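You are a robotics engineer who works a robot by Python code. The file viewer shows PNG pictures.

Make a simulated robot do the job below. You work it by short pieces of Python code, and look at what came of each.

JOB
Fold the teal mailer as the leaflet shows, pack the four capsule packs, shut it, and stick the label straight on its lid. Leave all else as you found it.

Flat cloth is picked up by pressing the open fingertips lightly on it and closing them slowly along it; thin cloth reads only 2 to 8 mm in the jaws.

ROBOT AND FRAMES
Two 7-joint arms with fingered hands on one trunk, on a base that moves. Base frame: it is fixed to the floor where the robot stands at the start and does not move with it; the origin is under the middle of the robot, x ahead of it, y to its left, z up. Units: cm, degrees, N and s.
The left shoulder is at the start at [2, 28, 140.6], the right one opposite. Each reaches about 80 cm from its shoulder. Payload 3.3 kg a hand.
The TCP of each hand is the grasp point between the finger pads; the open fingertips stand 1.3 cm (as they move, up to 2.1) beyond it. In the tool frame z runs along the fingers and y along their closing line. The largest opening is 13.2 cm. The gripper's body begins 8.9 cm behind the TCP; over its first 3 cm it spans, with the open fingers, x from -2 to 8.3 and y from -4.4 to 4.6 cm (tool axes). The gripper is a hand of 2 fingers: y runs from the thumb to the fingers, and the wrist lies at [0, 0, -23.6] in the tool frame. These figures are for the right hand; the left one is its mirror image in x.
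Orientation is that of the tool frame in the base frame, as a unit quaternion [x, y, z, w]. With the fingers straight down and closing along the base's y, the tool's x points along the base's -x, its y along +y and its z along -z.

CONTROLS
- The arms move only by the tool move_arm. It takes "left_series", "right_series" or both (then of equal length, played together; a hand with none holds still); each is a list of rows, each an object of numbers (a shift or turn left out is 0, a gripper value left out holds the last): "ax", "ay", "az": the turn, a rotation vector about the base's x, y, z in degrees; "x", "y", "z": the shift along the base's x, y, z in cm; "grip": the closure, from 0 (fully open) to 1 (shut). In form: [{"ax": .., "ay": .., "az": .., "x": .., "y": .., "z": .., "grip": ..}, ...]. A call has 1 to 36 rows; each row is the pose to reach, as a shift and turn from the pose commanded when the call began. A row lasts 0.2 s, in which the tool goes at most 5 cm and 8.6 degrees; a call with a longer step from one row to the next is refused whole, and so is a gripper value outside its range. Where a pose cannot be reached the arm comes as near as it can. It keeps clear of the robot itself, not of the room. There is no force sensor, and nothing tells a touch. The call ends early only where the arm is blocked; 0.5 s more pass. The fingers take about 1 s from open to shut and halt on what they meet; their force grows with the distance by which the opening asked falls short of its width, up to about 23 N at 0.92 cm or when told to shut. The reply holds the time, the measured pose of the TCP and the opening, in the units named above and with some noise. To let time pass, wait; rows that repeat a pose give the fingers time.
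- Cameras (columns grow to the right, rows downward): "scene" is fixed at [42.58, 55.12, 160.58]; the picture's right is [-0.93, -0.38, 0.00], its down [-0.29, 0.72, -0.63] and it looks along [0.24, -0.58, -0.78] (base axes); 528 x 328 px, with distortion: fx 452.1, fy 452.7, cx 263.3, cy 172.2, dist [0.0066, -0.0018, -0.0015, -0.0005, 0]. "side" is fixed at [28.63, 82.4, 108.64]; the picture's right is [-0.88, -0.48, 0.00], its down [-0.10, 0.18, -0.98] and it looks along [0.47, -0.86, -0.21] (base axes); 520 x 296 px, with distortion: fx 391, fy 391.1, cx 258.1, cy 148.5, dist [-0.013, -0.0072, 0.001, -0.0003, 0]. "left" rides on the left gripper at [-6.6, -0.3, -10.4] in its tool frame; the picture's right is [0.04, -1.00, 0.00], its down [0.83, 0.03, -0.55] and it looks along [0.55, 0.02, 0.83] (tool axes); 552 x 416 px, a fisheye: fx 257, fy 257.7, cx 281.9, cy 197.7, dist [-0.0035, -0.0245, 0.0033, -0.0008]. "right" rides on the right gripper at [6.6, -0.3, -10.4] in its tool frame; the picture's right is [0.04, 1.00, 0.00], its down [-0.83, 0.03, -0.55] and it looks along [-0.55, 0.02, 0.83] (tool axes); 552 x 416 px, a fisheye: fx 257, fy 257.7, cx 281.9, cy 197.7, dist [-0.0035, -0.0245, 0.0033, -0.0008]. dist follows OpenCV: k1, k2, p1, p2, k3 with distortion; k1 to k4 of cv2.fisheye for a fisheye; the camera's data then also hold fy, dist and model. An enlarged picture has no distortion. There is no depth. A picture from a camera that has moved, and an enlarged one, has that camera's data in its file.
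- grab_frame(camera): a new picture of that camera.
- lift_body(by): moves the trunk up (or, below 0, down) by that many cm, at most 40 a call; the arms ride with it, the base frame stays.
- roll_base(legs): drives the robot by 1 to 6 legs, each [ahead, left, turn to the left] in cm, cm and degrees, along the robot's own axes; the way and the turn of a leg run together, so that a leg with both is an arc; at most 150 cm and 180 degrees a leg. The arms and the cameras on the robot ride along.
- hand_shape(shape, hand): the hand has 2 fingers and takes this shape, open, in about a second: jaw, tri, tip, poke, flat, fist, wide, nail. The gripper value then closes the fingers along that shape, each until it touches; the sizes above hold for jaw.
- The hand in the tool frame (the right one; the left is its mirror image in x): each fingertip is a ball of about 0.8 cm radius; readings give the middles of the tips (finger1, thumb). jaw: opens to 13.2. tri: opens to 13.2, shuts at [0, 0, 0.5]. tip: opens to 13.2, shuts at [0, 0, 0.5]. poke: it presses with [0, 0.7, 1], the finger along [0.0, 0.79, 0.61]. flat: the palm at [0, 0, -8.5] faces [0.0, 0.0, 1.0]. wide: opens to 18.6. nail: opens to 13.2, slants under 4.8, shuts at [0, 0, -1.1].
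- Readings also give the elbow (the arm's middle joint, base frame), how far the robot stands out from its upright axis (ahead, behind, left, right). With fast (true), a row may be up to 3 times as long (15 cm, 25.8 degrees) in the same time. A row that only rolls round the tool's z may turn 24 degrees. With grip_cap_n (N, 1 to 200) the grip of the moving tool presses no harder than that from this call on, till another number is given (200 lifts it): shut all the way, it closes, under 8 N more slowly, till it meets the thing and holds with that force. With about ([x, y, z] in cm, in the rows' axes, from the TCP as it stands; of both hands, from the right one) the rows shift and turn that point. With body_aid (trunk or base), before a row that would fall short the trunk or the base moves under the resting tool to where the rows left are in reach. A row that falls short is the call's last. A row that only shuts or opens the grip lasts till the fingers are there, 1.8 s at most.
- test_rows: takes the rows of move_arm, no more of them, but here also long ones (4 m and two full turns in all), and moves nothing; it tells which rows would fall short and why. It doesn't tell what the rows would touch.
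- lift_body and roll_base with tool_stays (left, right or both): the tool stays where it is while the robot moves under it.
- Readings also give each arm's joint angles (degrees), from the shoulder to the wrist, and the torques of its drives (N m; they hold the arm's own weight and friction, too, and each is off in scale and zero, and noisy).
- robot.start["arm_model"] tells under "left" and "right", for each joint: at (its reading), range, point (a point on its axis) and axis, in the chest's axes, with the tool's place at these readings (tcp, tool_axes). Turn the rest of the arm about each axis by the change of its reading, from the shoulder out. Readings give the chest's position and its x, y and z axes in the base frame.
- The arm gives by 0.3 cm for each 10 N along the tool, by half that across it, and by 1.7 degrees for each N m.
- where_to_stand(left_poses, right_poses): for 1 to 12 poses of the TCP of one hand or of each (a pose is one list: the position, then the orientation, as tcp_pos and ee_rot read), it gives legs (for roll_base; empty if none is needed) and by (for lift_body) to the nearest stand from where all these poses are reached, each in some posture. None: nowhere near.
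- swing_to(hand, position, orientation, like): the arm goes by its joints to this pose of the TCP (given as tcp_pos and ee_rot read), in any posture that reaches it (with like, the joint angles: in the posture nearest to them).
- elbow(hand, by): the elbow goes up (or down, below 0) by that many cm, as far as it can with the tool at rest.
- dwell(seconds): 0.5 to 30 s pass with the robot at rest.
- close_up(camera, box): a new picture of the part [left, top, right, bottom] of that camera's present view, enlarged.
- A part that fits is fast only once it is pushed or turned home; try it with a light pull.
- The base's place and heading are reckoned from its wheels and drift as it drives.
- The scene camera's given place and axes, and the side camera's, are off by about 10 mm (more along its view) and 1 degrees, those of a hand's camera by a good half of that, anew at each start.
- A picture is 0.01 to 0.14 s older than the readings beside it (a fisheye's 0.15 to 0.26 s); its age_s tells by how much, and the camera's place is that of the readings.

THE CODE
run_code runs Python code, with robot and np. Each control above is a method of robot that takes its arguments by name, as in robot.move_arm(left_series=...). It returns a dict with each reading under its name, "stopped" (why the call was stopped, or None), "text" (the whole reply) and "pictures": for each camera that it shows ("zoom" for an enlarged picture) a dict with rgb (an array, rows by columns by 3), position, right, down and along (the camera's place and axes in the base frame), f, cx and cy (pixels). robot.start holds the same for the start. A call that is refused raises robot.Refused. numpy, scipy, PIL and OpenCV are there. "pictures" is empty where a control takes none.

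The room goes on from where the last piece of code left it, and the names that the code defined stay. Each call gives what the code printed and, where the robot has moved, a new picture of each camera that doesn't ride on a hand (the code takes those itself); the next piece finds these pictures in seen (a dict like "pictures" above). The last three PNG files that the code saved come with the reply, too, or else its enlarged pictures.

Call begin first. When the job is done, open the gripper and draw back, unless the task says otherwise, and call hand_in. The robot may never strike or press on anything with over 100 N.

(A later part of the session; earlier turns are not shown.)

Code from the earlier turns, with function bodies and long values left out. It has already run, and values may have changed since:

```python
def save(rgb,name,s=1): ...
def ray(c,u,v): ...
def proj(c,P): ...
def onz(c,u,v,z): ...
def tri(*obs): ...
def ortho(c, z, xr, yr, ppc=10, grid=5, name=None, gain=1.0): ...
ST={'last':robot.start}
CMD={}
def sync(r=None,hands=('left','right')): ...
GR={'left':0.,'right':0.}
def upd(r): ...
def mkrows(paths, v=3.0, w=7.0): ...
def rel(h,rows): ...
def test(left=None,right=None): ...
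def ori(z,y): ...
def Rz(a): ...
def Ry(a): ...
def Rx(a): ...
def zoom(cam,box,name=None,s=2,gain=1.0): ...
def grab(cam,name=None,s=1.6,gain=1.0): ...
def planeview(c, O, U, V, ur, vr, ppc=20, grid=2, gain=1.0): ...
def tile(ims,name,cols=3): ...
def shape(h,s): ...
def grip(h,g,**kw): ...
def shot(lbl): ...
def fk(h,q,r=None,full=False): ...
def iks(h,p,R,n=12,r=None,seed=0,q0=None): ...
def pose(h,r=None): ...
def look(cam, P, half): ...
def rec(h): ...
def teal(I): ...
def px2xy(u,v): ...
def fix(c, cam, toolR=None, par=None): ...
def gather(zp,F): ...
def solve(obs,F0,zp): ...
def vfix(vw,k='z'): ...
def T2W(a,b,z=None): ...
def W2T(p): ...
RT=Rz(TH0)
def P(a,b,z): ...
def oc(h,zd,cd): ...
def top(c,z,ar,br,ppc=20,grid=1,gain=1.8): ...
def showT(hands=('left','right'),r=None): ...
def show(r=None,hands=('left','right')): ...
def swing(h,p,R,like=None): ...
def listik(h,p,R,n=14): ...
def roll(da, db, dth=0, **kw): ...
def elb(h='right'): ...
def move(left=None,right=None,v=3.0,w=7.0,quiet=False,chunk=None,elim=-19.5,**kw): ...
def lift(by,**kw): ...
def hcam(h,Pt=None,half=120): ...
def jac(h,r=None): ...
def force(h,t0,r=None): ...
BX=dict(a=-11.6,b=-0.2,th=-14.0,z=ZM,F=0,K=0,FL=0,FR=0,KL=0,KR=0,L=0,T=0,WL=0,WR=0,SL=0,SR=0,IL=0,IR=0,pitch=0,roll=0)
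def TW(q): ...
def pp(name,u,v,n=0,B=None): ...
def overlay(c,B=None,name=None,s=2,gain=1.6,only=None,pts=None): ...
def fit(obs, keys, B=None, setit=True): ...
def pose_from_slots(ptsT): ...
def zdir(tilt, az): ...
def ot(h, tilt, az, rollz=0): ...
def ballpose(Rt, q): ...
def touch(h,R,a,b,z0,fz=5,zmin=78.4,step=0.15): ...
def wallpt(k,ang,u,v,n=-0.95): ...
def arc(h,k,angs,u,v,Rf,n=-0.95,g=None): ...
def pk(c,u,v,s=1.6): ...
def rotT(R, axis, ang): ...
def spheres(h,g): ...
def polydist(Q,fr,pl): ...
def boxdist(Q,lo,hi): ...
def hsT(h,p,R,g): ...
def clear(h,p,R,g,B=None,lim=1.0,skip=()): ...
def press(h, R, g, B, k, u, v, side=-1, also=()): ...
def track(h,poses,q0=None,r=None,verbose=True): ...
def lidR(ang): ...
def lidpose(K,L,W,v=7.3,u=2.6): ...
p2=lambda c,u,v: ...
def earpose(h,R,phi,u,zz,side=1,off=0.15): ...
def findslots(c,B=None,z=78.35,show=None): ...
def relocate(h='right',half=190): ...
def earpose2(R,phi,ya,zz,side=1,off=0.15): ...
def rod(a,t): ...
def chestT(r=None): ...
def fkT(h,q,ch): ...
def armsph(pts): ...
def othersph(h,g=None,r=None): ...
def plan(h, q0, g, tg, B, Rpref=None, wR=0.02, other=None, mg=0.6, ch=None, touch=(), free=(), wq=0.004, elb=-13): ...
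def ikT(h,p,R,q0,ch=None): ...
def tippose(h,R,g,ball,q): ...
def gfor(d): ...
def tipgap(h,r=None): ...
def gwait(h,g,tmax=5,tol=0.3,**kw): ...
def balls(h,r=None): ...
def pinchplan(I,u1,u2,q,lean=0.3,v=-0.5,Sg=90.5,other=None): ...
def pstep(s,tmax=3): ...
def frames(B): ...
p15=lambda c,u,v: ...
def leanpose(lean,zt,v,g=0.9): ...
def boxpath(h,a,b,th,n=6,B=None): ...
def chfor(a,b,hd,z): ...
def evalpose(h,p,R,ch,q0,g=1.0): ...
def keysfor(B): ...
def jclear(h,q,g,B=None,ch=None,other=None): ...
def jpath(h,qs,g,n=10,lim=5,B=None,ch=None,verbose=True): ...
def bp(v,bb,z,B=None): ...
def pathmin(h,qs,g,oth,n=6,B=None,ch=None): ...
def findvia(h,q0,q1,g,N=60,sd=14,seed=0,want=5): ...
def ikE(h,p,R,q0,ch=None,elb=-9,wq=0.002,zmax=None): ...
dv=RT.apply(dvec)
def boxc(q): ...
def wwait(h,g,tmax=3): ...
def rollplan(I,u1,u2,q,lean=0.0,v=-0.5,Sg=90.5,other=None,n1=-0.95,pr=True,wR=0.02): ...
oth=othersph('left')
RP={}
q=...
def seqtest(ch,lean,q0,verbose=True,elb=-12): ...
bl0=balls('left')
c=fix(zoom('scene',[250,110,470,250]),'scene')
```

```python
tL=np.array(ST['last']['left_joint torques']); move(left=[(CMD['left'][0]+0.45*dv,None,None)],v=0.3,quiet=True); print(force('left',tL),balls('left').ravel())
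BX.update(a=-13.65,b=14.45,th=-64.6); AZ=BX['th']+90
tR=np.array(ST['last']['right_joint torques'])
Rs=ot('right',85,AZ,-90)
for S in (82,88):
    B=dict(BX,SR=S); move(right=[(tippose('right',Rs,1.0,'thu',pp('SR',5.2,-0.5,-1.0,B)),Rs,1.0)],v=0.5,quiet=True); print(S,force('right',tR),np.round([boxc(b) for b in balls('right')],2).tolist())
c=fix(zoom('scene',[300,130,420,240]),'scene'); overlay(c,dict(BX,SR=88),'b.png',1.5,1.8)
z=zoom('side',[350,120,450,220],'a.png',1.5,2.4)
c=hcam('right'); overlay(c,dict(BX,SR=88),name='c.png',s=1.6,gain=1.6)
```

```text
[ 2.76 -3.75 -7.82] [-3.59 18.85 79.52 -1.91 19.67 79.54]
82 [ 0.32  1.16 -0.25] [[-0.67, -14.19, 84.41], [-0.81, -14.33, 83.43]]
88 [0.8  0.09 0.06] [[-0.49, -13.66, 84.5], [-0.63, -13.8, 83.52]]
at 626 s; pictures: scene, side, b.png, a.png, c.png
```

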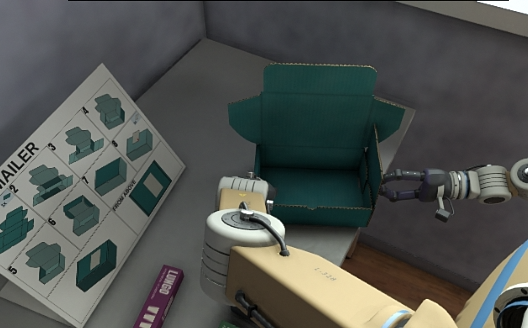

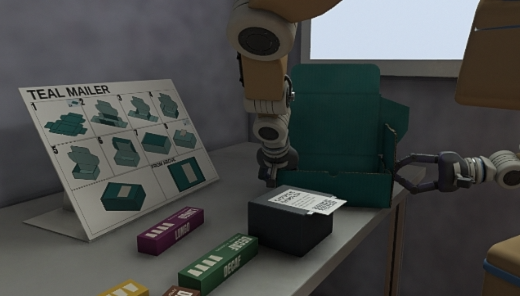

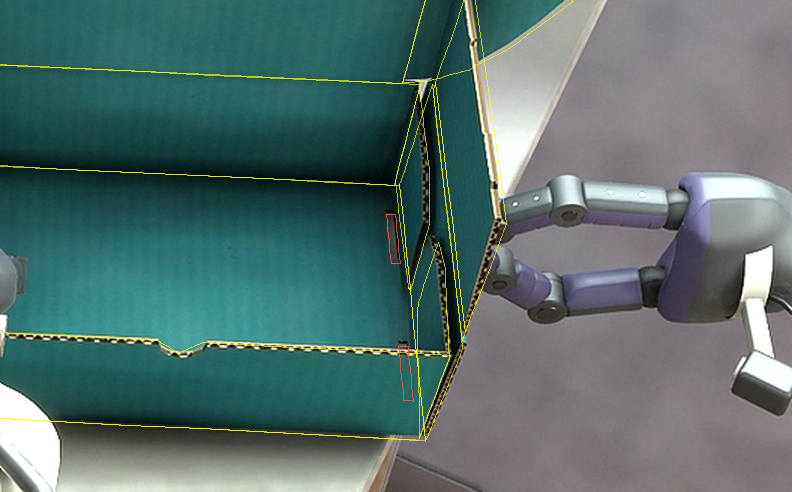

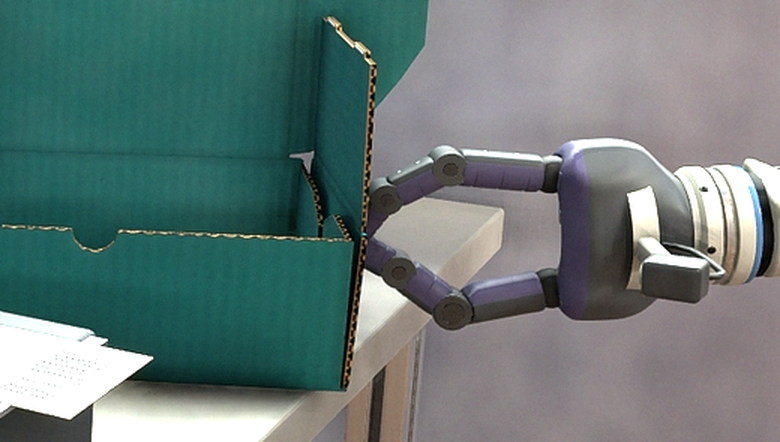

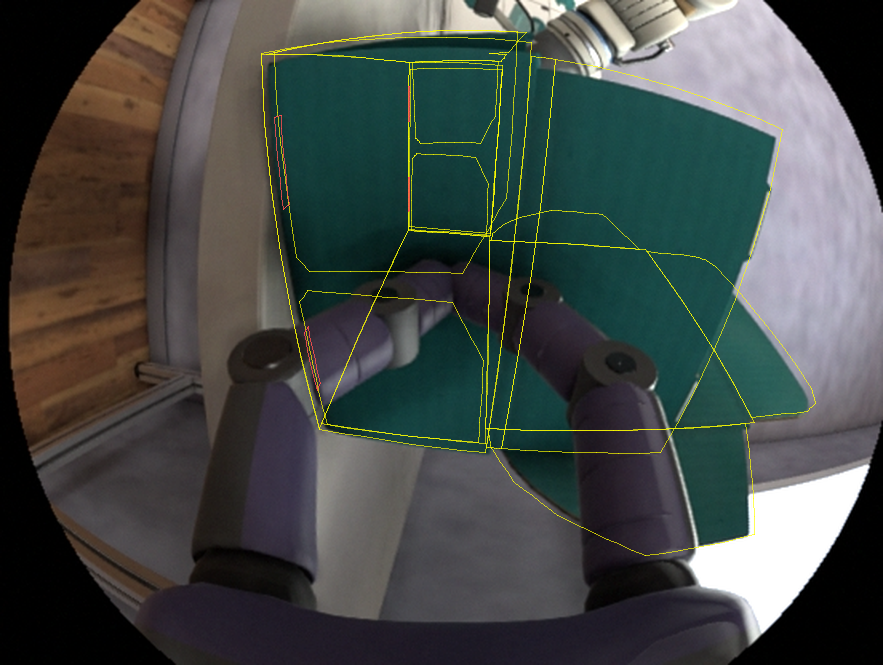

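```python
def rollpose(I,u1,u2,Sg=90.3,v=-0.7,n1=-0.95,lean=0.0,PR=None):
    B=dict(BX,SR=Sg,IR=I,PR=PR); t1=pp('IR',u1,v,n1,B); t2=pp('SR',u2,v,-0.95,B); g=gfor(np.linalg.norm(t1-t2))
    y=(t1-t2)/np.linalg.norm(t1-t2); A=Rz(BX['th']).apply([1,0,0]); Bv=Rz(BX['th']).apply([0,1,0]); zd=np.cross(A,y); zd=zd if zd@(Bv-[0,0,1])>0 else -zd; R=RT*ori(zd+lean*A,y)
    return (tippose('right',R,g,'thu',t2),R,g),B
q=np.array(ST['last']['right_joint angles']); RP={}
for I,u1,u2 in [(0,4.5,5.2),(20,4.5,5.2),(40,4.5,5.2),(60,4.5,5.2),(80,4.5,5.2),(100,4.5,4.8),(115,4.7,4.4),(130,5,4.0),(145,5,3.8),(160,5,3.4),(172,5.2,3.0),(180,5.4,2.6)]:
    wp,B=rollpose(I,u1,u2); q,t=ikE('right',wp[0],wp[1],q,elb=-12); RP[I]=wp
    print(I,'g %.2f tilt %.0f'%(wp[2],np.degrees(np.arccos(-wp[1].apply([0,0,1])[2]))),t,clear('right',*wp,B,lim=0.8))
B=dict(BX,SR=89.5)
for g in (0.85,0.7,0.55):
    move(right=[(tippose('right',Rs,g,'thu',pp('SR',5.2,-0.7,-0.95,B)),Rs,g)],v=0.5,quiet=True)
move(right=[RP[0],RP[20],RP[40]],v=0.5,w=3); print(force('right',tR),tipgap('right'))
z=zoom('side',[350,120,450,220],'a.png',1.2,2.4)
move(right=[RP[60],RP[80]],v=0.5,w=3); print(force('right',tR),tipgap('right'))
z=zoom('side',[350,120,450,220],'b.png',1.2,2.4)
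c=fix(zoom('scene',[300,130,420,240]),'scene'); overlay(c,dict(BX,SR=90,IR=80),'c.png',1.3,1.8)
```

```text
0 g 0.52 tilt 90 q [5, 26, -37, 79, -14, 27, 18] e 0.00 elb [-72.  -2. 100.] {'FR': 'thuT -0.1', 'KR': 'thuT 0.7', 'SR': 'thuT 0.0', 'IR': 'finT -0.0'}
20 g 0.51 tilt 77 q [7, 29, -37, 92, -17, 6, 23] e 0.00 elb [-72.  -4. 101.] {'FR': 'thuT -0.1', 'KR': 'thuT 0.7', 'SR': 'thuT -0.0', 'IR': 'finT -0.0'}
40 g 0.50 tilt 65 q [12, 30, -38, 99, -24, -13, 30] e 0.00 elb [-70.  -5. 102.] {'FR': 'thuT -0.1', 'KR': 'thuT 0.7', 'SR': 'thuT -0.0', 'IR': 'finT -0.0'}
60 g 0.52 tilt 53 q [21, 28, -40, 100, -37, -29, 41] e 0.00 elb [-66.  -6. 103.] {'FR': 'thuT -0.1', 'KR': 'thuT 0.7', 'SR': 'thuT 0.0', 'IR': 'finT 0.0'}
80 g 0.55 tilt 41 q [31, 22, -42, 96, -54, -40, 55] e 0.00 elb [-61.  -6. 104.] {'FR': 'thuT -0.1', 'KR': 'thuT 0.7', 'SR': 'thuT 0.0', 'IR': 'finT 0.0'}
100 g 0.58 tilt 31 q [41, 17, -47, 87, -67, -44, 66] e 0.00 elb [-56.  -5. 106.] {'FR': 'thuT -0.1', 'KR': 'thuT 0.7', 'SR': 'thuT 0.0', 'IR': 'finT 0.0'}
115 g 0.61 tilt 24 q [53, 15, -62, 79, -69, -37, 78] e 0.00 elb [-52.  -5. 110.] {'FR': 'thuT -0.1', 'KR': 'thuT 0.7', 'SR': 'thuT -0.0', 'IR': 'finT 0.0'}
130 g 0.65 tilt 15 q [66, 9, -80, 69, -69, -25, 87] e 0.00 elb [-48.  -4. 115.] {'FR': 'thuT -0.1', 'KR': 'thuT 0.7', 'SR': 'thuT 0.0', 'IR': 'finT -0.0'}
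145 g 0.72 tilt 8 q [74, 0, -95, 57, -68, -11, 93] e 0.00 elb [-44.  -0. 118.] {'FR': 'thuT -0.1', 'KR': 'thuT 0.7', 'SR': 'thuT -0.0', 'IR': 'finT 0.0'}
160 g 0.80 tilt 3 q [77, -6, -106, 48, -68, 0, 94] e 0.00 elb [-43.   3. 119.] {'FR': 'thuT -0.1', 'KR': 'thuT 0.7', 'SR': 'thuT 0.0', 'IR': 'finT -0.0'}
172 g 0.86 tilt 2 q [79, -15, -118, 37, -67, 13, 95] e 0.01 elb [-42.   7. 120.] {'FR': 'thuT -0.1', 'KR': 'thuT 0.7', 'SR': 'thuT 0.0', 'IR': 'finT -0.0'}
180 g 0.91 tilt 3 q [79, -16, -123, 36, -65, 16, 97] e 0.01 elb [-42.   7. 120.] {'FR': 'thuT -0.1', 'KR': 'thuT 0.7', 'SR': 'thuT 0.0', 'IR': 'finT -0.0'}
right T [-25.09  10.01  87.44] err [-0.18  0.13  0.13] rerr 0.4 z [ 0.82  0.39 -0.41] open 6.49 elb [-70.  -5. 102.] q [11, 30, -38, 100, -24, -14, 30]
[ 4.51  1.15 -1.78] 8.171199422361443
right T [-24.01  10.49  86.36] err [-0.27  0.05  0.12] rerr 0.3 z [ 0.59  0.28 -0.76] open 5.42 elb [-61.  -6. 104.] q [31, 23, -42, 98, -55, -41, 57]
[ 7.77  0.48 -2.98] 6.870851475617851
at 635 s; pictures: scene, side, a.png, b.png, c.png
```

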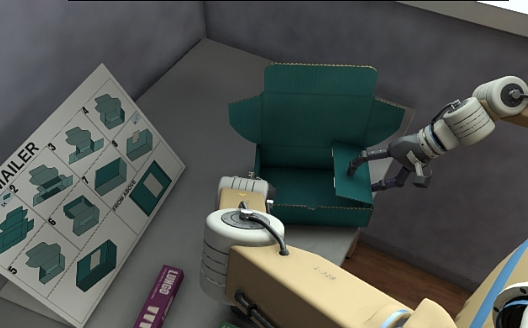

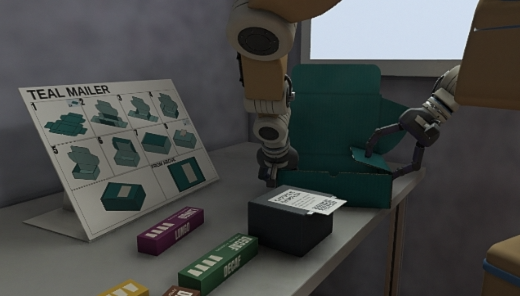

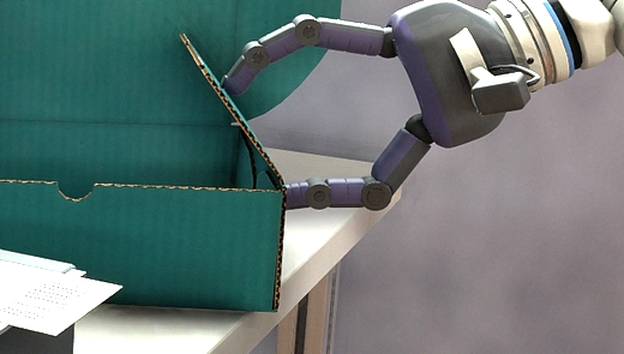

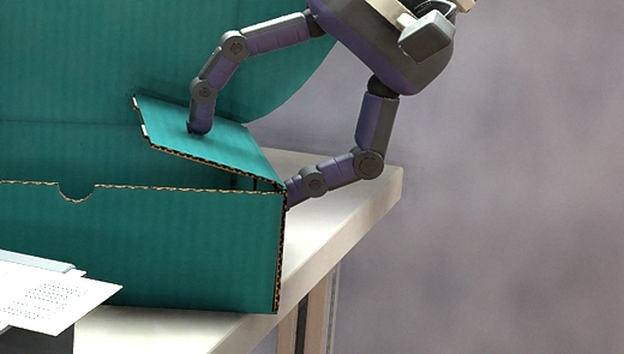

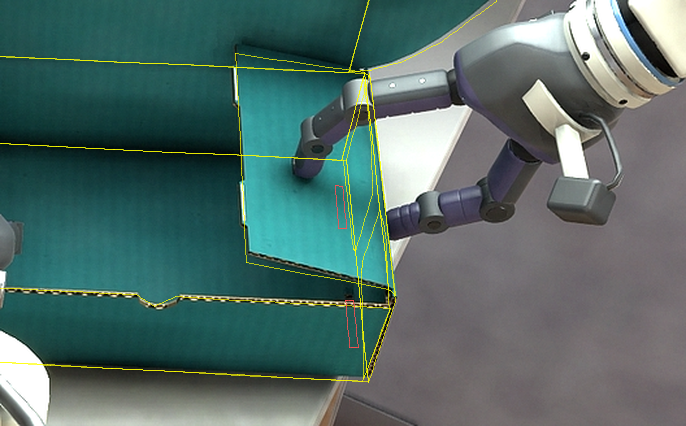

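```python
def rstep(wp,tmax=2.5):
    g=wp[2]; move(right=[wp],v=0.4,w=2.5,quiet=True); gwait('right',g,tmax=tmax,tol=0.35)
    print('    ',np.round([boxc(b) for b in balls('right')],2).tolist(),np.round(ST['last']['right_joint angles']),np.round(elb()))
    return tipgap('right')-np.interp(g,[0,0.5,0.75,1],[14.85,8.15,4.9,1.55])
grip('right',GR['right'],grip_cap_n=12)
for I in (100,115,130):
    e=rstep(RP[I])
    if e>0.6: print('lag at',I); break
c=hcam('right'); overlay(c,dict(BX,SR=90,IR=I),name='a.png',s=1.6,gain=1.6)
c=fix(zoom('scene',[300,130,420,240]),'scene'); overlay(c,dict(BX,SR=90,IR=I),'c.png',1.3,1.8)
z=zoom('side',[350,120,450,220],'b.png',1.2,2.4)
```

```text
g 0.58 gap 7.29 want 7.07 after 0.0 s [[-0.09, 3.69, 0.62], [0.09, -3.6, 0.48]]
     [[-0.71, -7.13, 86.87], [-0.93, -13.44, 83.23]] [ 39.  16. -44.  89. -69. -46.  66.] [-56.  -5. 106.]
   g 0.61 gap 6.37 want 6.73 after 2.5 s [[0.02, 3.12, 0.49], [-0.02, -3.25, 0.49]]
     [[-0.73, -7.51, 85.36], [-0.69, -13.36, 82.83]] [ 45.  11. -46.  80. -77. -48.  72.] [-53.  -3. 107.]
   g 0.65 gap 6.40 want 6.21 after 0.0 s [[-0.02, 3.21, 0.59], [0.03, -3.19, 0.48]]
     [[-0.82, -7.21, 83.91], [-0.9, -13.4, 82.27]] [ 54.   7. -56.  68. -79. -43.  77.] [-49.  -2. 111.]
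at 643 s; pictures: scene, side, a.png, c.png, b.png
```

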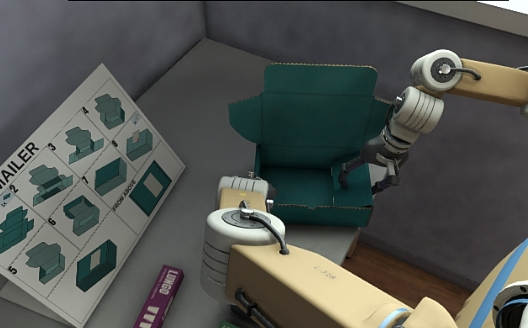

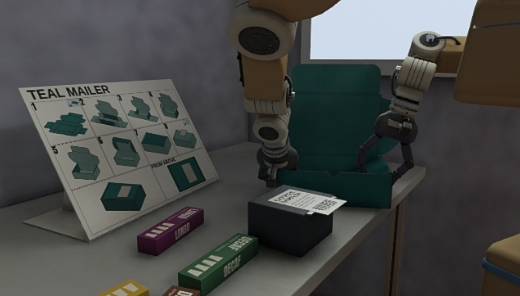

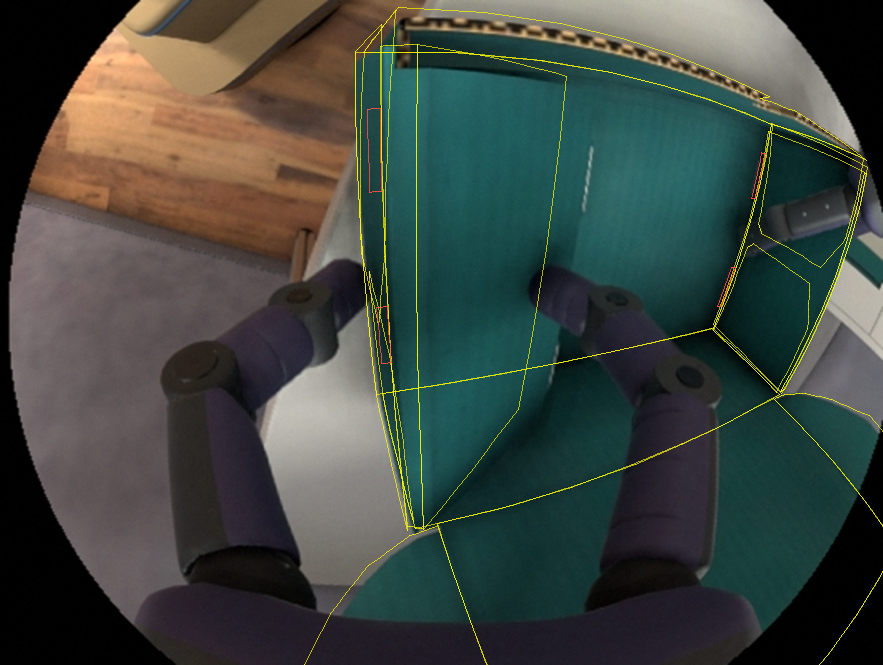

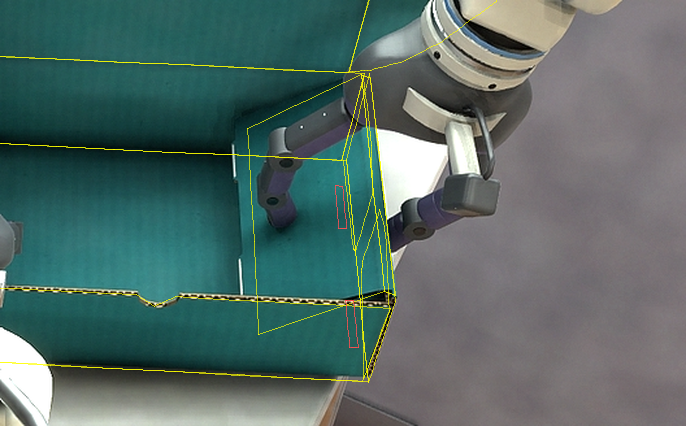

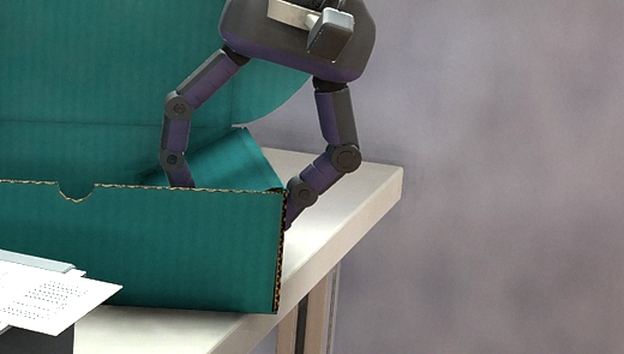

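```python
keep=[CMD['right'][0].copy(),CMD['right'][1]]
r=upd(robot.elbow(hand='right',by=4)); show(r,['right'])
for I,u1,u2 in [(138,5,3.9),(147,5,3.7),(156,5,3.5)]:
    wp,B=rollpose(I,u1,u2); e=rstep(wp)
    if e>0.6: print('lag at',I); break
c=hcam('right'); overlay(c,dict(BX,SR=90,IR=I),name='a.png',s=1.6,gain=1.6)
c=fix(zoom('scene',[300,130,420,240]),'scene'); overlay(c,dict(BX,SR=90,IR=I),'c.png',1.3,1.8)
z=zoom('side',[350,120,450,220],'b.png',1.2,2.4)
```

```text
right T [-23.45  10.76  83.58] err [-0.04  0.17  0.08] rerr 0.4 z [ 0.24  0.12 -0.96] open 4.77 elb [-48.  -4. 114.] q [64, 10, -77, 71, -71, -28, 88]
   g 0.69 gap 5.52 want 5.73 after 0.0 s [[-0.02, 2.84, 0.52], [0.02, -2.68, 0.44]]
     [[-0.82, -7.83, 83.44], [-0.87, -13.26, 82.45]] [ 66.   5. -78.  64. -75. -27.  88.] [-47.  -2. 115.]
   g 0.73 gap 5.10 want 5.14 after 0.0 s [[-0.04, 2.62, 0.48], [-0.07, -2.48, 0.44]]
     [[-0.84, -8.17, 82.81], [-0.82, -13.23, 82.18]] [ 67.   1. -79.  56. -76. -25.  86.] [-46.  -0. 116.]
   g 0.78 gap 4.41 want 4.53 after 0.0 s [[-0.04, 2.25, 0.54], [0.03, -2.16, 0.38]]
     [[-0.9, -8.85, 82.25], [-1.0, -13.26, 82.08]] [ 68.  -3. -80.  48. -78. -23.  84.] [-44.   2. 116.]
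at 650 s; pictures: scene, side, a.png, c.png, b.png
```

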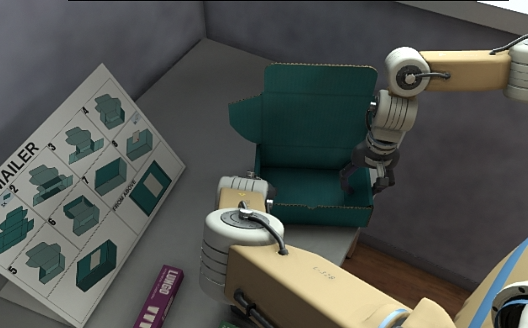

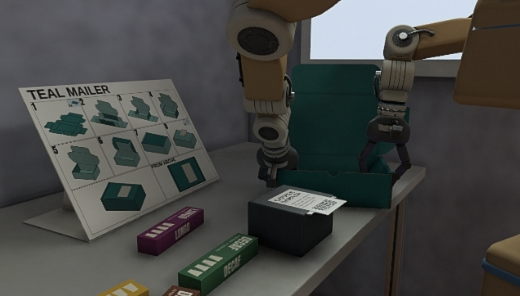

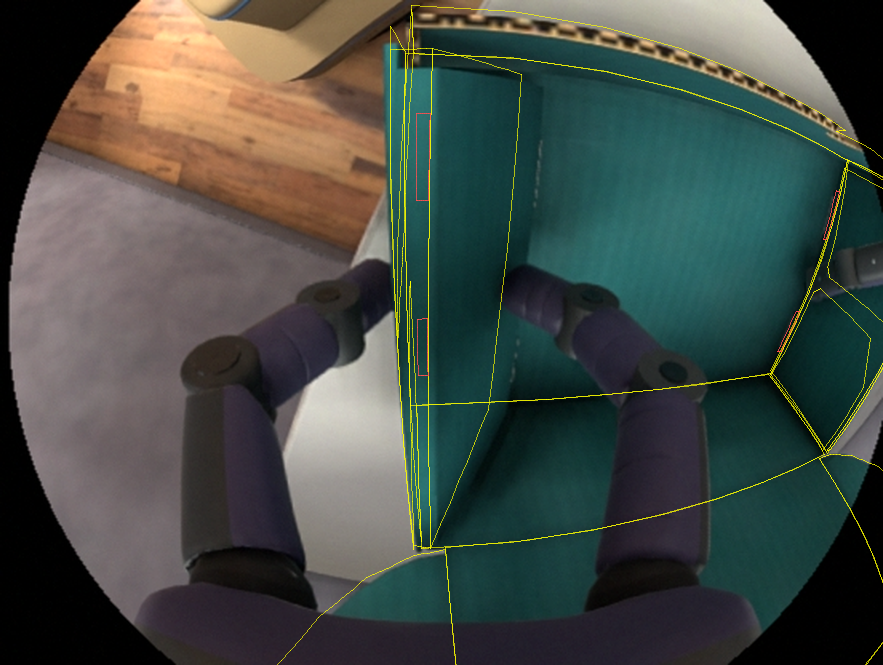

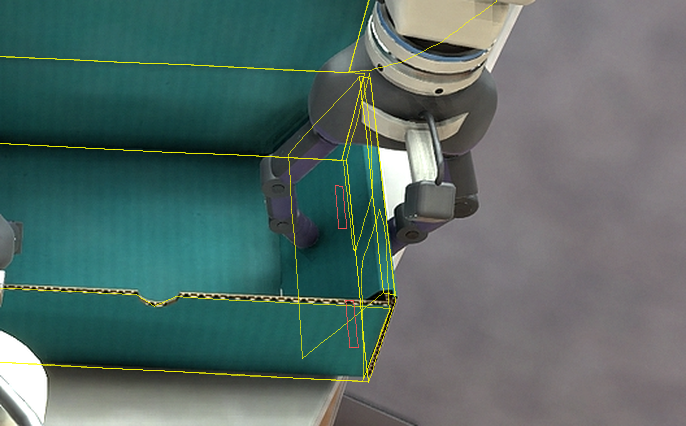

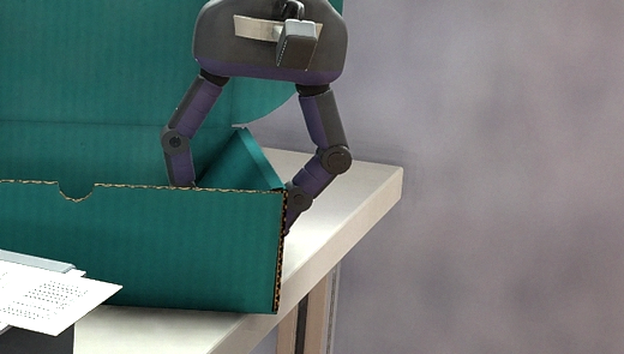

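```python
for I,u1,u2 in [(164,5.1,3.2),(172,5.3,2.9),(179,5.4,2.7)]:
    wp,B=rollpose(I,u1,u2); e=rstep(wp)
    if e>0.6: print('lag at',I); break
c=hcam('right'); overlay(c,dict(BX,SR=90,IR=I),name='a.png',s=1.6,gain=1.6)
c=fix(zoom('scene',[320,150,400,230]),'scene'); save(np.clip(c['rgb']*2.4,0,255),'c.png',1.6)
z=zoom('side',[360,140,430,215],'b.png',1.6,2.4)
```

```text
g 0.82 gap 4.17 want 4.00 after 0.0 s [[-0.05, 2.13, 0.47], [0.01, -2.04, 0.49]]
     [[-0.87, -9.1, 81.77], [-0.95, -13.27, 81.63]] [ 69.  -6. -82.  41. -78. -21.  82.] [-44.   3. 117.]
   g 0.86 gap 3.44 want 3.41 after 0.0 s [[0.06, 1.81, 0.34], [0.01, -1.63, 0.46]]
     [[-0.82, -9.65, 81.55], [-0.79, -13.09, 81.5]] [ 71. -13. -84.  28. -78. -18.  76.] [-43.   6. 118.]
   g 0.90 gap 3.52 want 2.83 after 2.5 s [[0.04, 1.92, 0.46], [0.02, -1.6, 0.47]]
     [[-1.02, -9.76, 81.15], [-1.0, -13.28, 81.34]] [ 53. -14. -22.  31. -70. -81.  42.] [-46.   6. 111.]
lag at 179
at 658 s; pictures: scene, side, a.png, c.png, b.png
```

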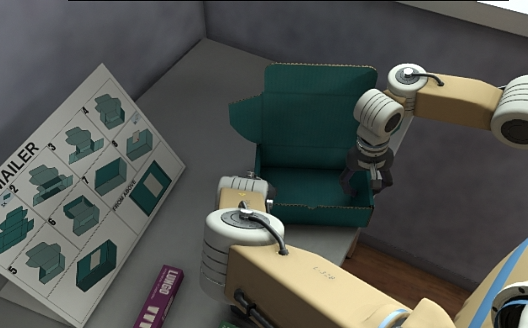

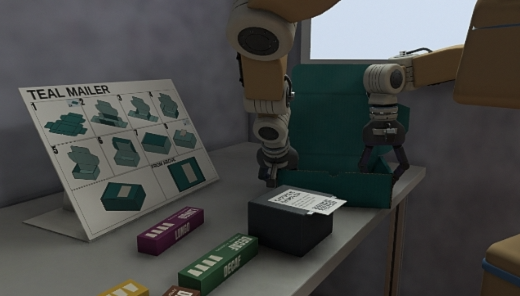

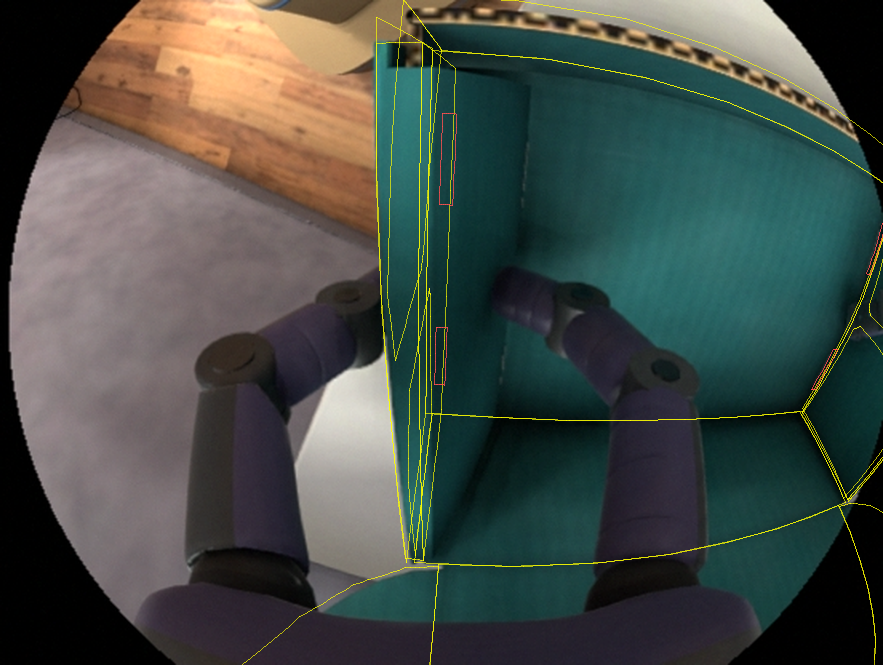

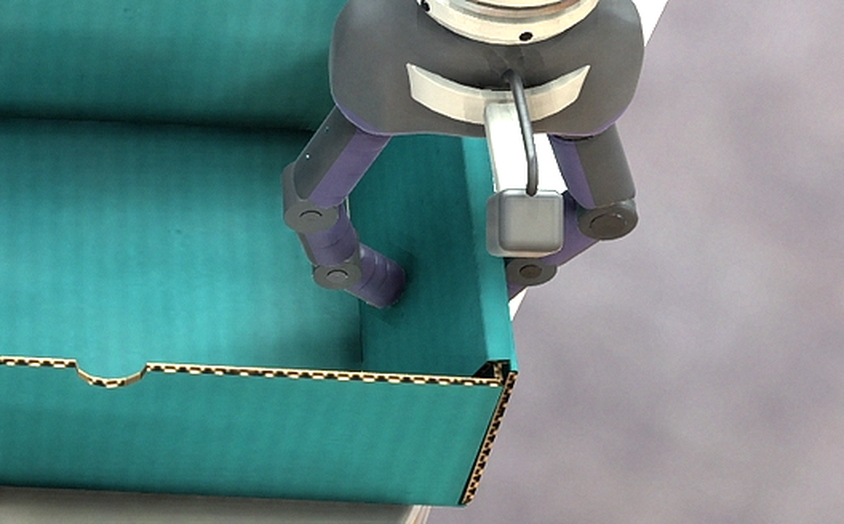

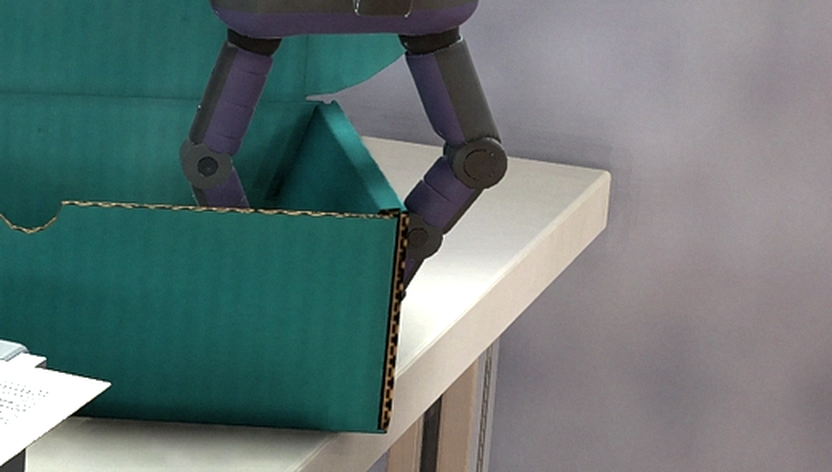

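```python
lift(-3,tool_stays='both'); show(ST['last'])
Rv=ot('right',2,AZ,-90)
gwait('right',0.83,tmax=2)
move(right=[(tippose('right',Rv,0.83,'thu',W2T(bp(-0.8,-13.35,79.65))),Rv,0.83)],v=0.4,w=2)
print(np.round([boxc(b) for b in balls('right')],2).tolist())
for g in (0.87,0.91,0.95):
    e=rstep((tippose('right',Rv,g,'thu',W2T(bp(-0.8,-13.3,79.65))),Rv,g))
    if e>0.6: break
c=hcam('right'); overlay(c,dict(BX,SR=90,IR=175),name='a.png',s=1.6,gain=1.6)
c=fix(zoom('scene',[320,150,400,230]),'scene'); save(np.clip(c['rgb']*2.4,0,255),'c.png',1.6)
z=zoom('side',[360,140,430,215],'b.png',1.6,2.4)
```

```text
chest [-59.21  35.57 123.81] None
left T [-2.82 19.6  79.9 ] err [0. 0. 0.] rerr 0.0 z [ 0.26 -0.6  -0.76] open 0.54 elb [-18.  53. 114.] q [74, 17, -115, 59, -16, -4, 6]
right T [-24.59  10.34  81.69] err [0. 0. 0.] rerr 0.0 z [-0.05 -0.03 -1.  ] open 2.41 elb [-45.   6. 110.] q [55, -15, -14, 32, -81, -89, 50]
   g 0.83 gap 3.55 want 3.83 after 0.0 s [[-0.02, 1.98, 0.31], [-0.01, -1.57, 0.36]]
right T [-24.37  10.26  80.56] err [-0.01  0.01  0.4 ] rerr 0.5 z [ 0.02  0.01 -1.  ] open 2.77 elb [-47.   6. 107.] q [49, -13, -13, 42, -82, -88, 49]
[[-0.86, -9.56, 80.27], [-0.82, -13.18, 80.16]]
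   g 0.87 gap 3.76 want 3.29 after 2.5 s [[-0.01, 2.05, 0.27], [0.01, -1.71, 0.35]]
     [[-0.77, -9.47, 80.45], [-0.78, -13.22, 80.24]] [ 47. -14. -10.  44. -82. -91.  46.] [-47.   7. 106.]
   g 0.91 gap 3.76 want 2.76 after 2.5 s [[0.0, 2.23, 0.41], [-0.01, -1.53, 0.32]]
     [[-0.8, -9.43, 80.24], [-0.79, -13.19, 80.2]] [ 46. -14.  -9.  45. -83. -92.  48.] [-47.   6. 106.]
at 668 s; pictures: scene, side, a.png, c.png, b.png
```

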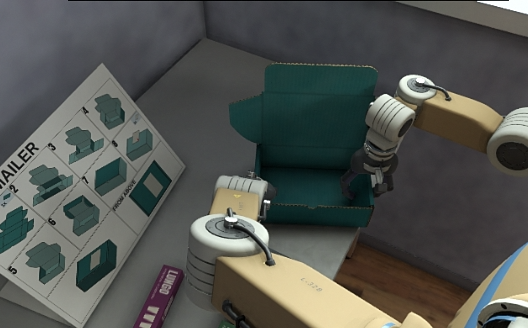

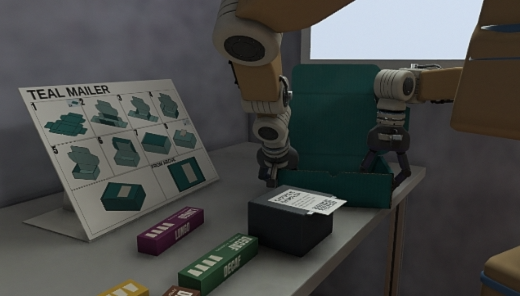

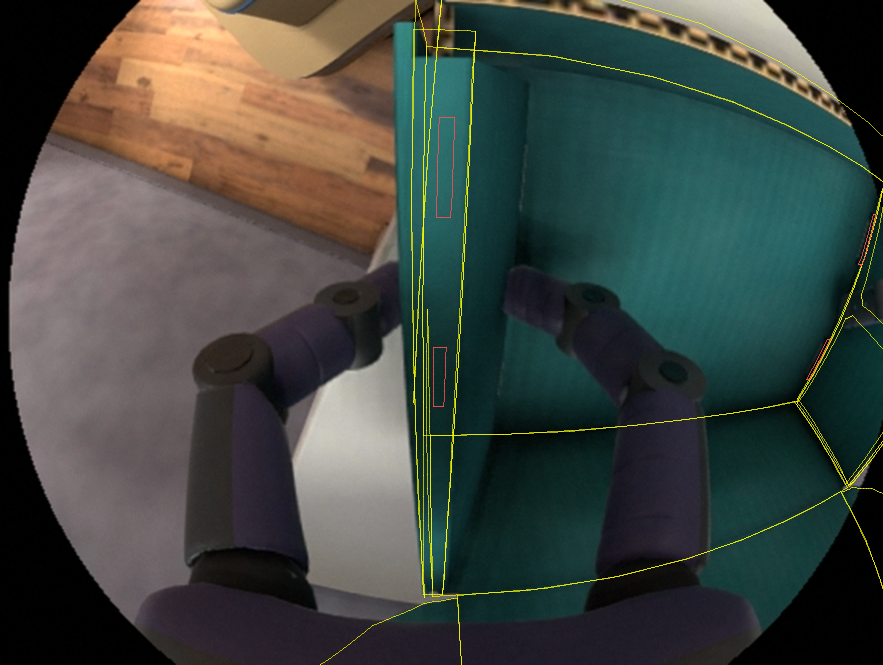

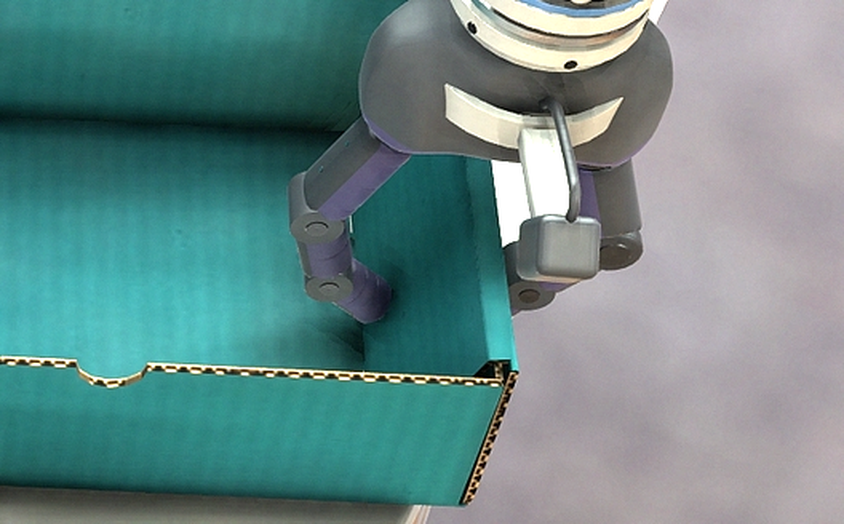

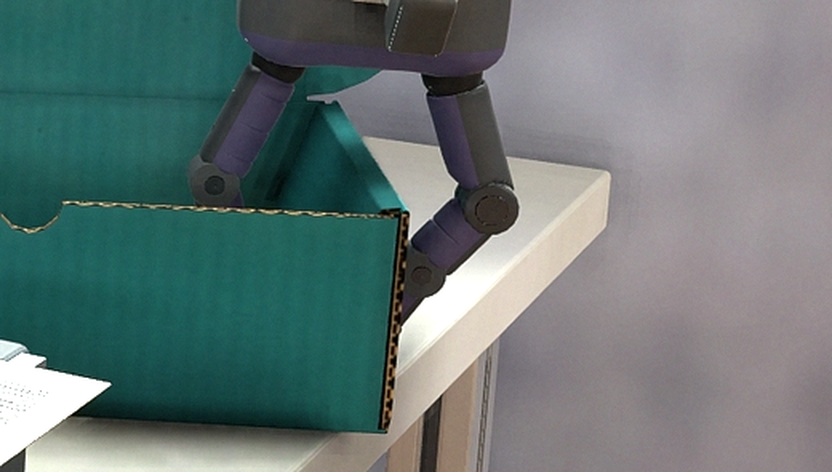

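```python
for tilt,zt in [(2,80.2),(7,80.2),(12,80.2),(16,80.15)]:
    Rv=ot('right',tilt,AZ,-90); gap=tipgap('right'); ge=gfor(gap)
    move(right=[(tippose('right',Rv,ge,'thu',W2T(bp(-0.8,-13.25,zt))),Rv,0.93)],v=0.3,w=2,quiet=True); upd(robot.dwell(seconds=1.0))
    print(tilt,'gap %.2f'%tipgap('right'),np.round([boxc(b) for b in balls('right')],2).tolist(),np.round(ST['last']['right_joint angles']))
    if tipgap('right')<2.7: break
c=hcam('right'); overlay(c,dict(BX,SR=90,IR=175),name='a.png',s=1.6,gain=1.6)
c=fix(zoom('scene',[320,150,400,230]),'scene'); save(np.clip(c['rgb']*2.4,0,255),'c.png',1.6)
z=zoom('side',[360,140,430,215],'b.png',1.6,2.4)
```

```text
2 gap 3.68 [[-0.87, -9.46, 80.42], [-0.82, -13.14, 80.3]] [ 47. -14. -10.  43. -82. -91.  47.]
7 gap 3.81 [[-0.94, -9.31, 80.47], [-0.9, -13.11, 80.26]] [ 45. -14.  -8.  48. -85. -92.  49.]
["right hand out of reach, approached as far as the arm can: row 2 (row 2: the arm would meet the robot's body; short by 0.1 cm and 3.0 degrees)"]
right T [-24.35  10.36  80.75] err [-0.01  0.1  -0.28] rerr 8.3 z [ 0.06  0.02 -1.  ] open 2.48 elb [-48.   7. 106.] q [45, -14, -8, 48, -85, -92, 49]
Traceback (most recent call last):
  File "code136", line 3, in <module>
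    move(right=[(tippose('right',Rv,ge,'thu',W2T(bp(-0.8,-13.25,zt))),Rv,0.93)],v=0.3,w=2,quiet=True); upd(robot.dwell(seconds=1.0))
    ~~~~^^^^^^^^^^^^^^^^^^^^^^^^^^^^^^^^^^^^^^^^^^^^^^^^^^^^^^^^^^^^^^^^^^^^^^^^^^^^^^^^^^^^^^^^^^^^^
  File "code24", line 27, in move
    print([l for l in r['text'].split('\n') if 'short' in l or 'stopped' in l]); show(r,hs); sync(r,hs); raise RuntimeError('stopped or short')
                                                                                                         ^^^^^^^^^^^^^^^^^^^^^^^^^^^^^^^^^^^^^^
RuntimeError: stopped or short
at 672 s; pictures: scene, side
```

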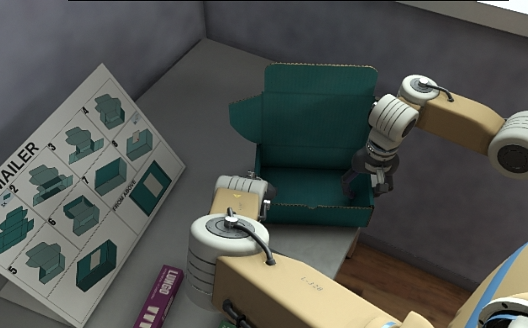

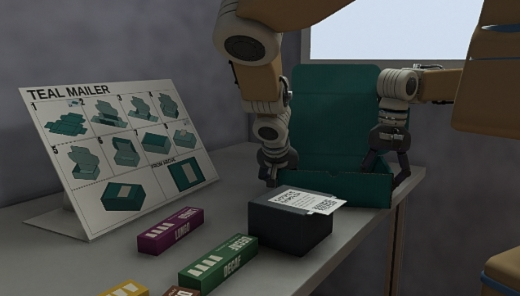

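```python
r=upd(robot.elbow(hand='right',by=10)); show(r,['right']); print(r['stopped'],np.round([boxc(b) for b in balls('right')],2).tolist())
listik('right',*CMD['right'],n=20);
```

```text
right T [-24.35  10.36  80.75] err [0. 0. 0.] rerr 0.0 z [ 0.06  0.02 -1.  ] open 2.48 elb [-48.   7. 106.] q [45, -14, -8, 48, -85, -92, 49]
None [[-0.94, -9.31, 80.47], [-0.9, -13.11, 80.26]]
   [  30  -15  -16   72  -18 -101  -13] [-52.  10. 101.] 8
   [  30  -14  -28   72   20 -101  -40] [-52.  10. 101.] 9
   [  30  -14  -28   71   21 -101  -41] [-52.  10. 101.] 9
   [  31  -14  -30   70   27 -101  -46] [-52.  10. 101.] 9
   [  35  -17   -5   63  -57 -100   18] [-50.  10. 102.] 6
   [  37  -17  -36   60   63 -100  -76] [-50.  11. 103.] 6
   [ 39 -16  -4  56 -71 -99  31] [-49.   9. 104.] 7
   [ 70  -2 -81  50 -80 -22  86] [-44.   1. 114.] 4
   [ 73  -2 -87  52 -77 -17  89] [-44.   1. 115.] 7
at 673 s; pictures: scene, side
```

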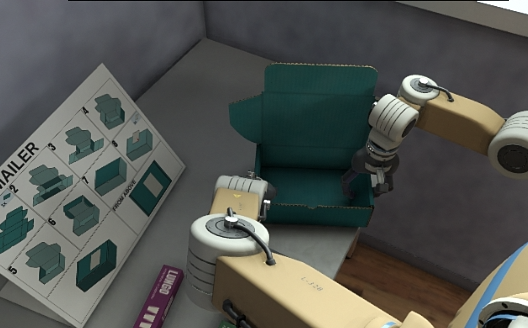

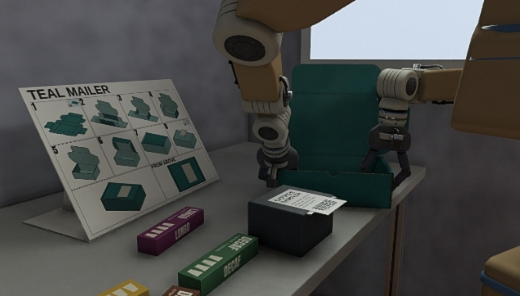

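```python
lift(4,tool_stays='both'); show(ST['last'])
r=upd(robot.elbow(hand='right',by=10)); show(r,['right']); print(r['stopped'],np.round([boxc(b) for b in balls('right')],2).tolist(), balls('left'))
listik('right',*CMD['right'],n=20);
```

```text
chest [-59.25  35.72 127.62] None
left T [-2.75 19.6  79.82] err [0. 0. 0.] rerr 0.0 z [ 0.26 -0.6  -0.76] open 0.55 elb [-20.  51. 115.] q [68, 12, -117, 47, -12, 1, 4]
right T [-24.38  10.35  80.74] err [0. 0. 0.] rerr 0.0 z [ 0.06  0.03 -1.  ] open 2.44 elb [-49.   5. 108.] q [42, -9, -21, 48, -68, -80, 38]
right T [-24.38  10.31  80.72] err [-0.01 -0.04 -0.02] rerr 0.3 z [ 0.06  0.03 -1.  ] open 2.43 elb [-44.   2. 118.] q [71, -4, -98, 48, -68, -10, 89]
None [[-0.87, -9.39, 80.36], [-0.83, -13.05, 80.26]] [[-3.49 18.82 79.44]
 [-1.75 19.7  79.47]]
   [ 29 -14 -19  65  -9 -93 -20] [-53.  10. 104.] 9
   [ 29 -15 -23  65   8 -93 -34] [-53.  11. 104.] 8
   [ 29 -15 -23  65  10 -93 -35] [-53.  11. 104.] 8
   [ 31 -18 -26  59  42 -91 -62] [-51.  12. 105.] 5
   [ 50  -7 -35  41 -74 -66  50] [-47.   4. 111.] 10
   [ 51  -6 -39  40 -74 -62  53] [-47.   4. 111.] 10
   [ 57  -5 -55  39 -76 -47  63] [-46.   3. 113.] 8
at 676 s; pictures: scene, side
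```

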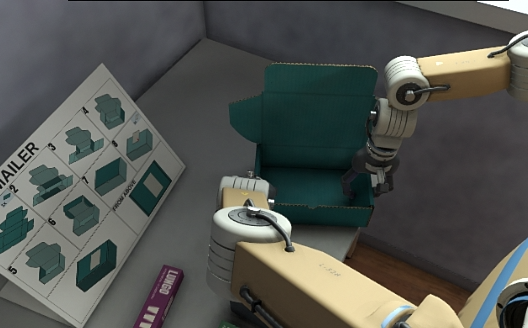

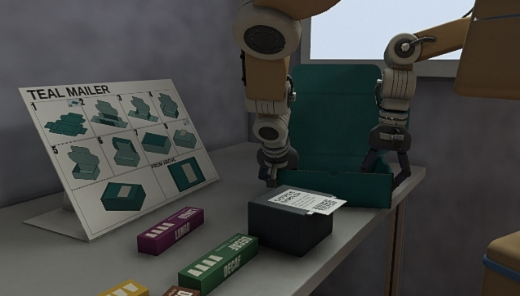

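```python
c=hcam('right'); overlay(c,dict(BX,SR=88,IR=165),name='a.png',s=1.6,gain=1.6)
z1=zoom('right',[220,0,360,140],'b.png',1.2,2.6)
z2=zoom('side',[378,160,408,190],'c.png',1.6,2.6)
```

```text
at 676 s; pictures: scene, side, a.png, b.png, c.png
```

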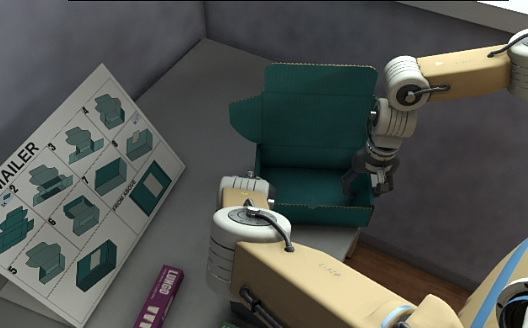

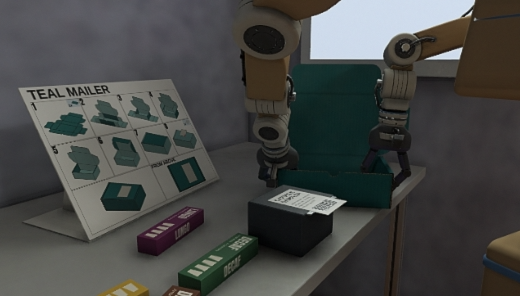

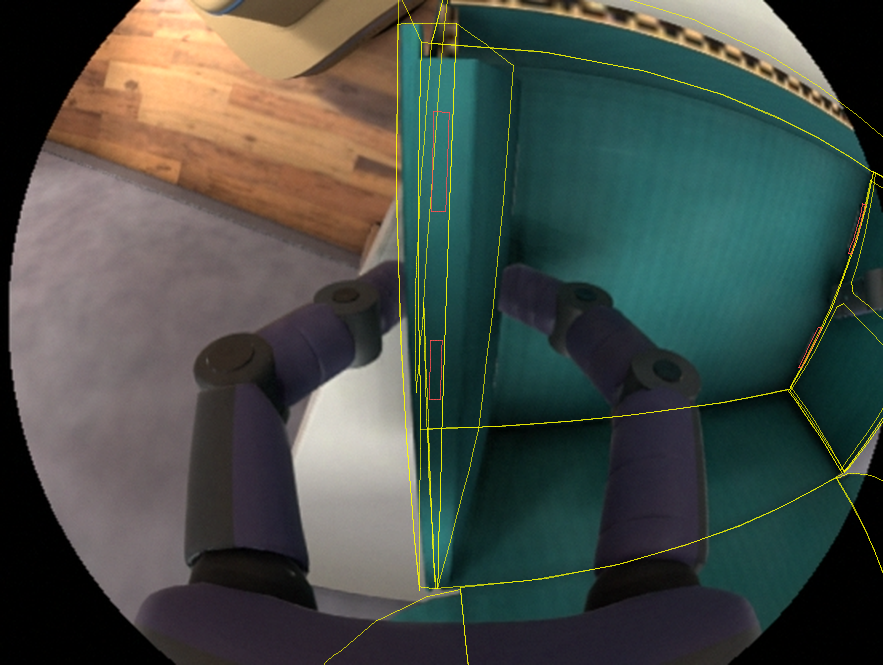

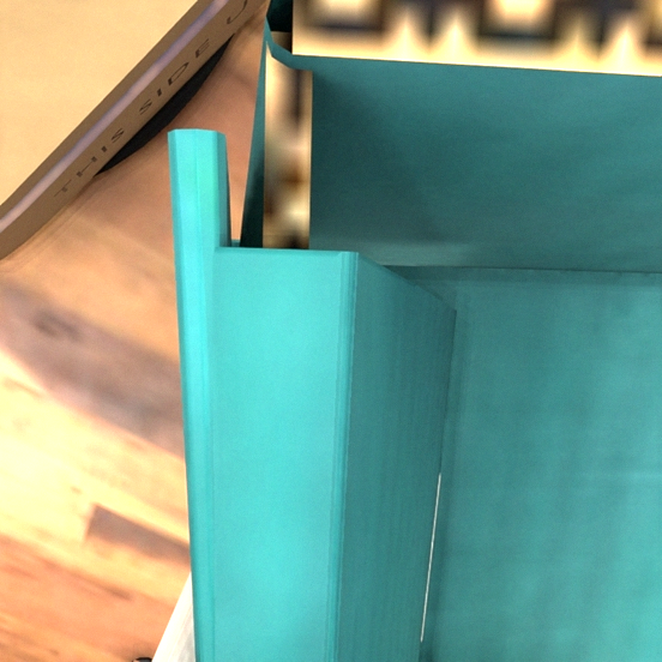

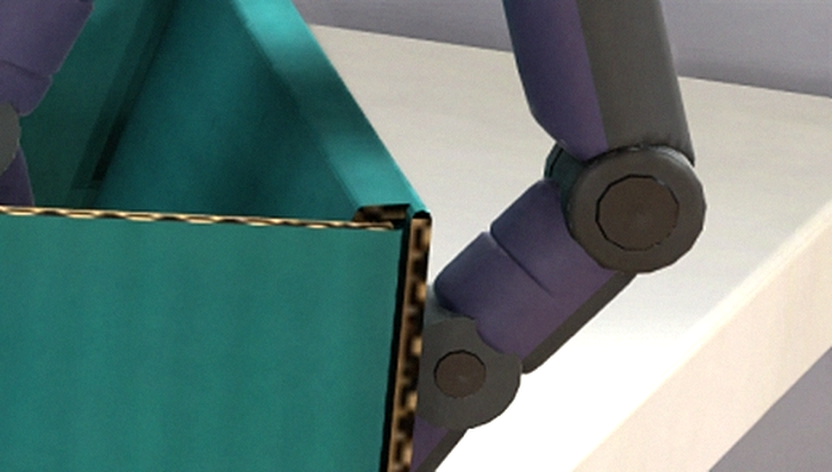

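```python
for tilt,zt in [(8,80.25),(13,80.25),(18,80.25)]:
    Rv=ot('right',tilt,AZ,-90); gap=tipgap('right'); ge=gfor(gap)
    move(right=[(tippose('right',Rv,ge,'thu',W2T(bp(-0.8,-13.1,zt))),Rv,0.95)],v=0.3,w=2,quiet=True); upd(robot.dwell(seconds=1.0))
    print(tilt,'gap %.2f'%tipgap('right'),np.round([boxc(b) for b in balls('right')],2).tolist(),np.round(ST['last']['right_joint angles']))
    if tipgap('right')<2.8: break
c=hcam('right'); overlay(c,dict(BX,SR=90,IR=175),name='a.png',s=1.6,gain=1.6)
z2=zoom('side',[360,145,425,215],'c.png',1.6,2.6)
```

```text
8 gap 3.66 [[-0.64, -9.59, 80.5], [-0.63, -13.23, 80.14]] [ 70.   2. -96.  58. -65. -14.  91.]
13 gap 3.53 [[-0.62, -9.75, 80.66], [-0.59, -13.25, 80.18]] [ 69.   8. -94.  68. -61. -18.  92.]
18 gap 3.46 [[-0.68, -9.8, 80.95], [-0.64, -13.2, 80.27]] [ 67.  14. -94.  75. -56. -21.  91.]
at 683 s; pictures: scene, side, a.png, c.png
```

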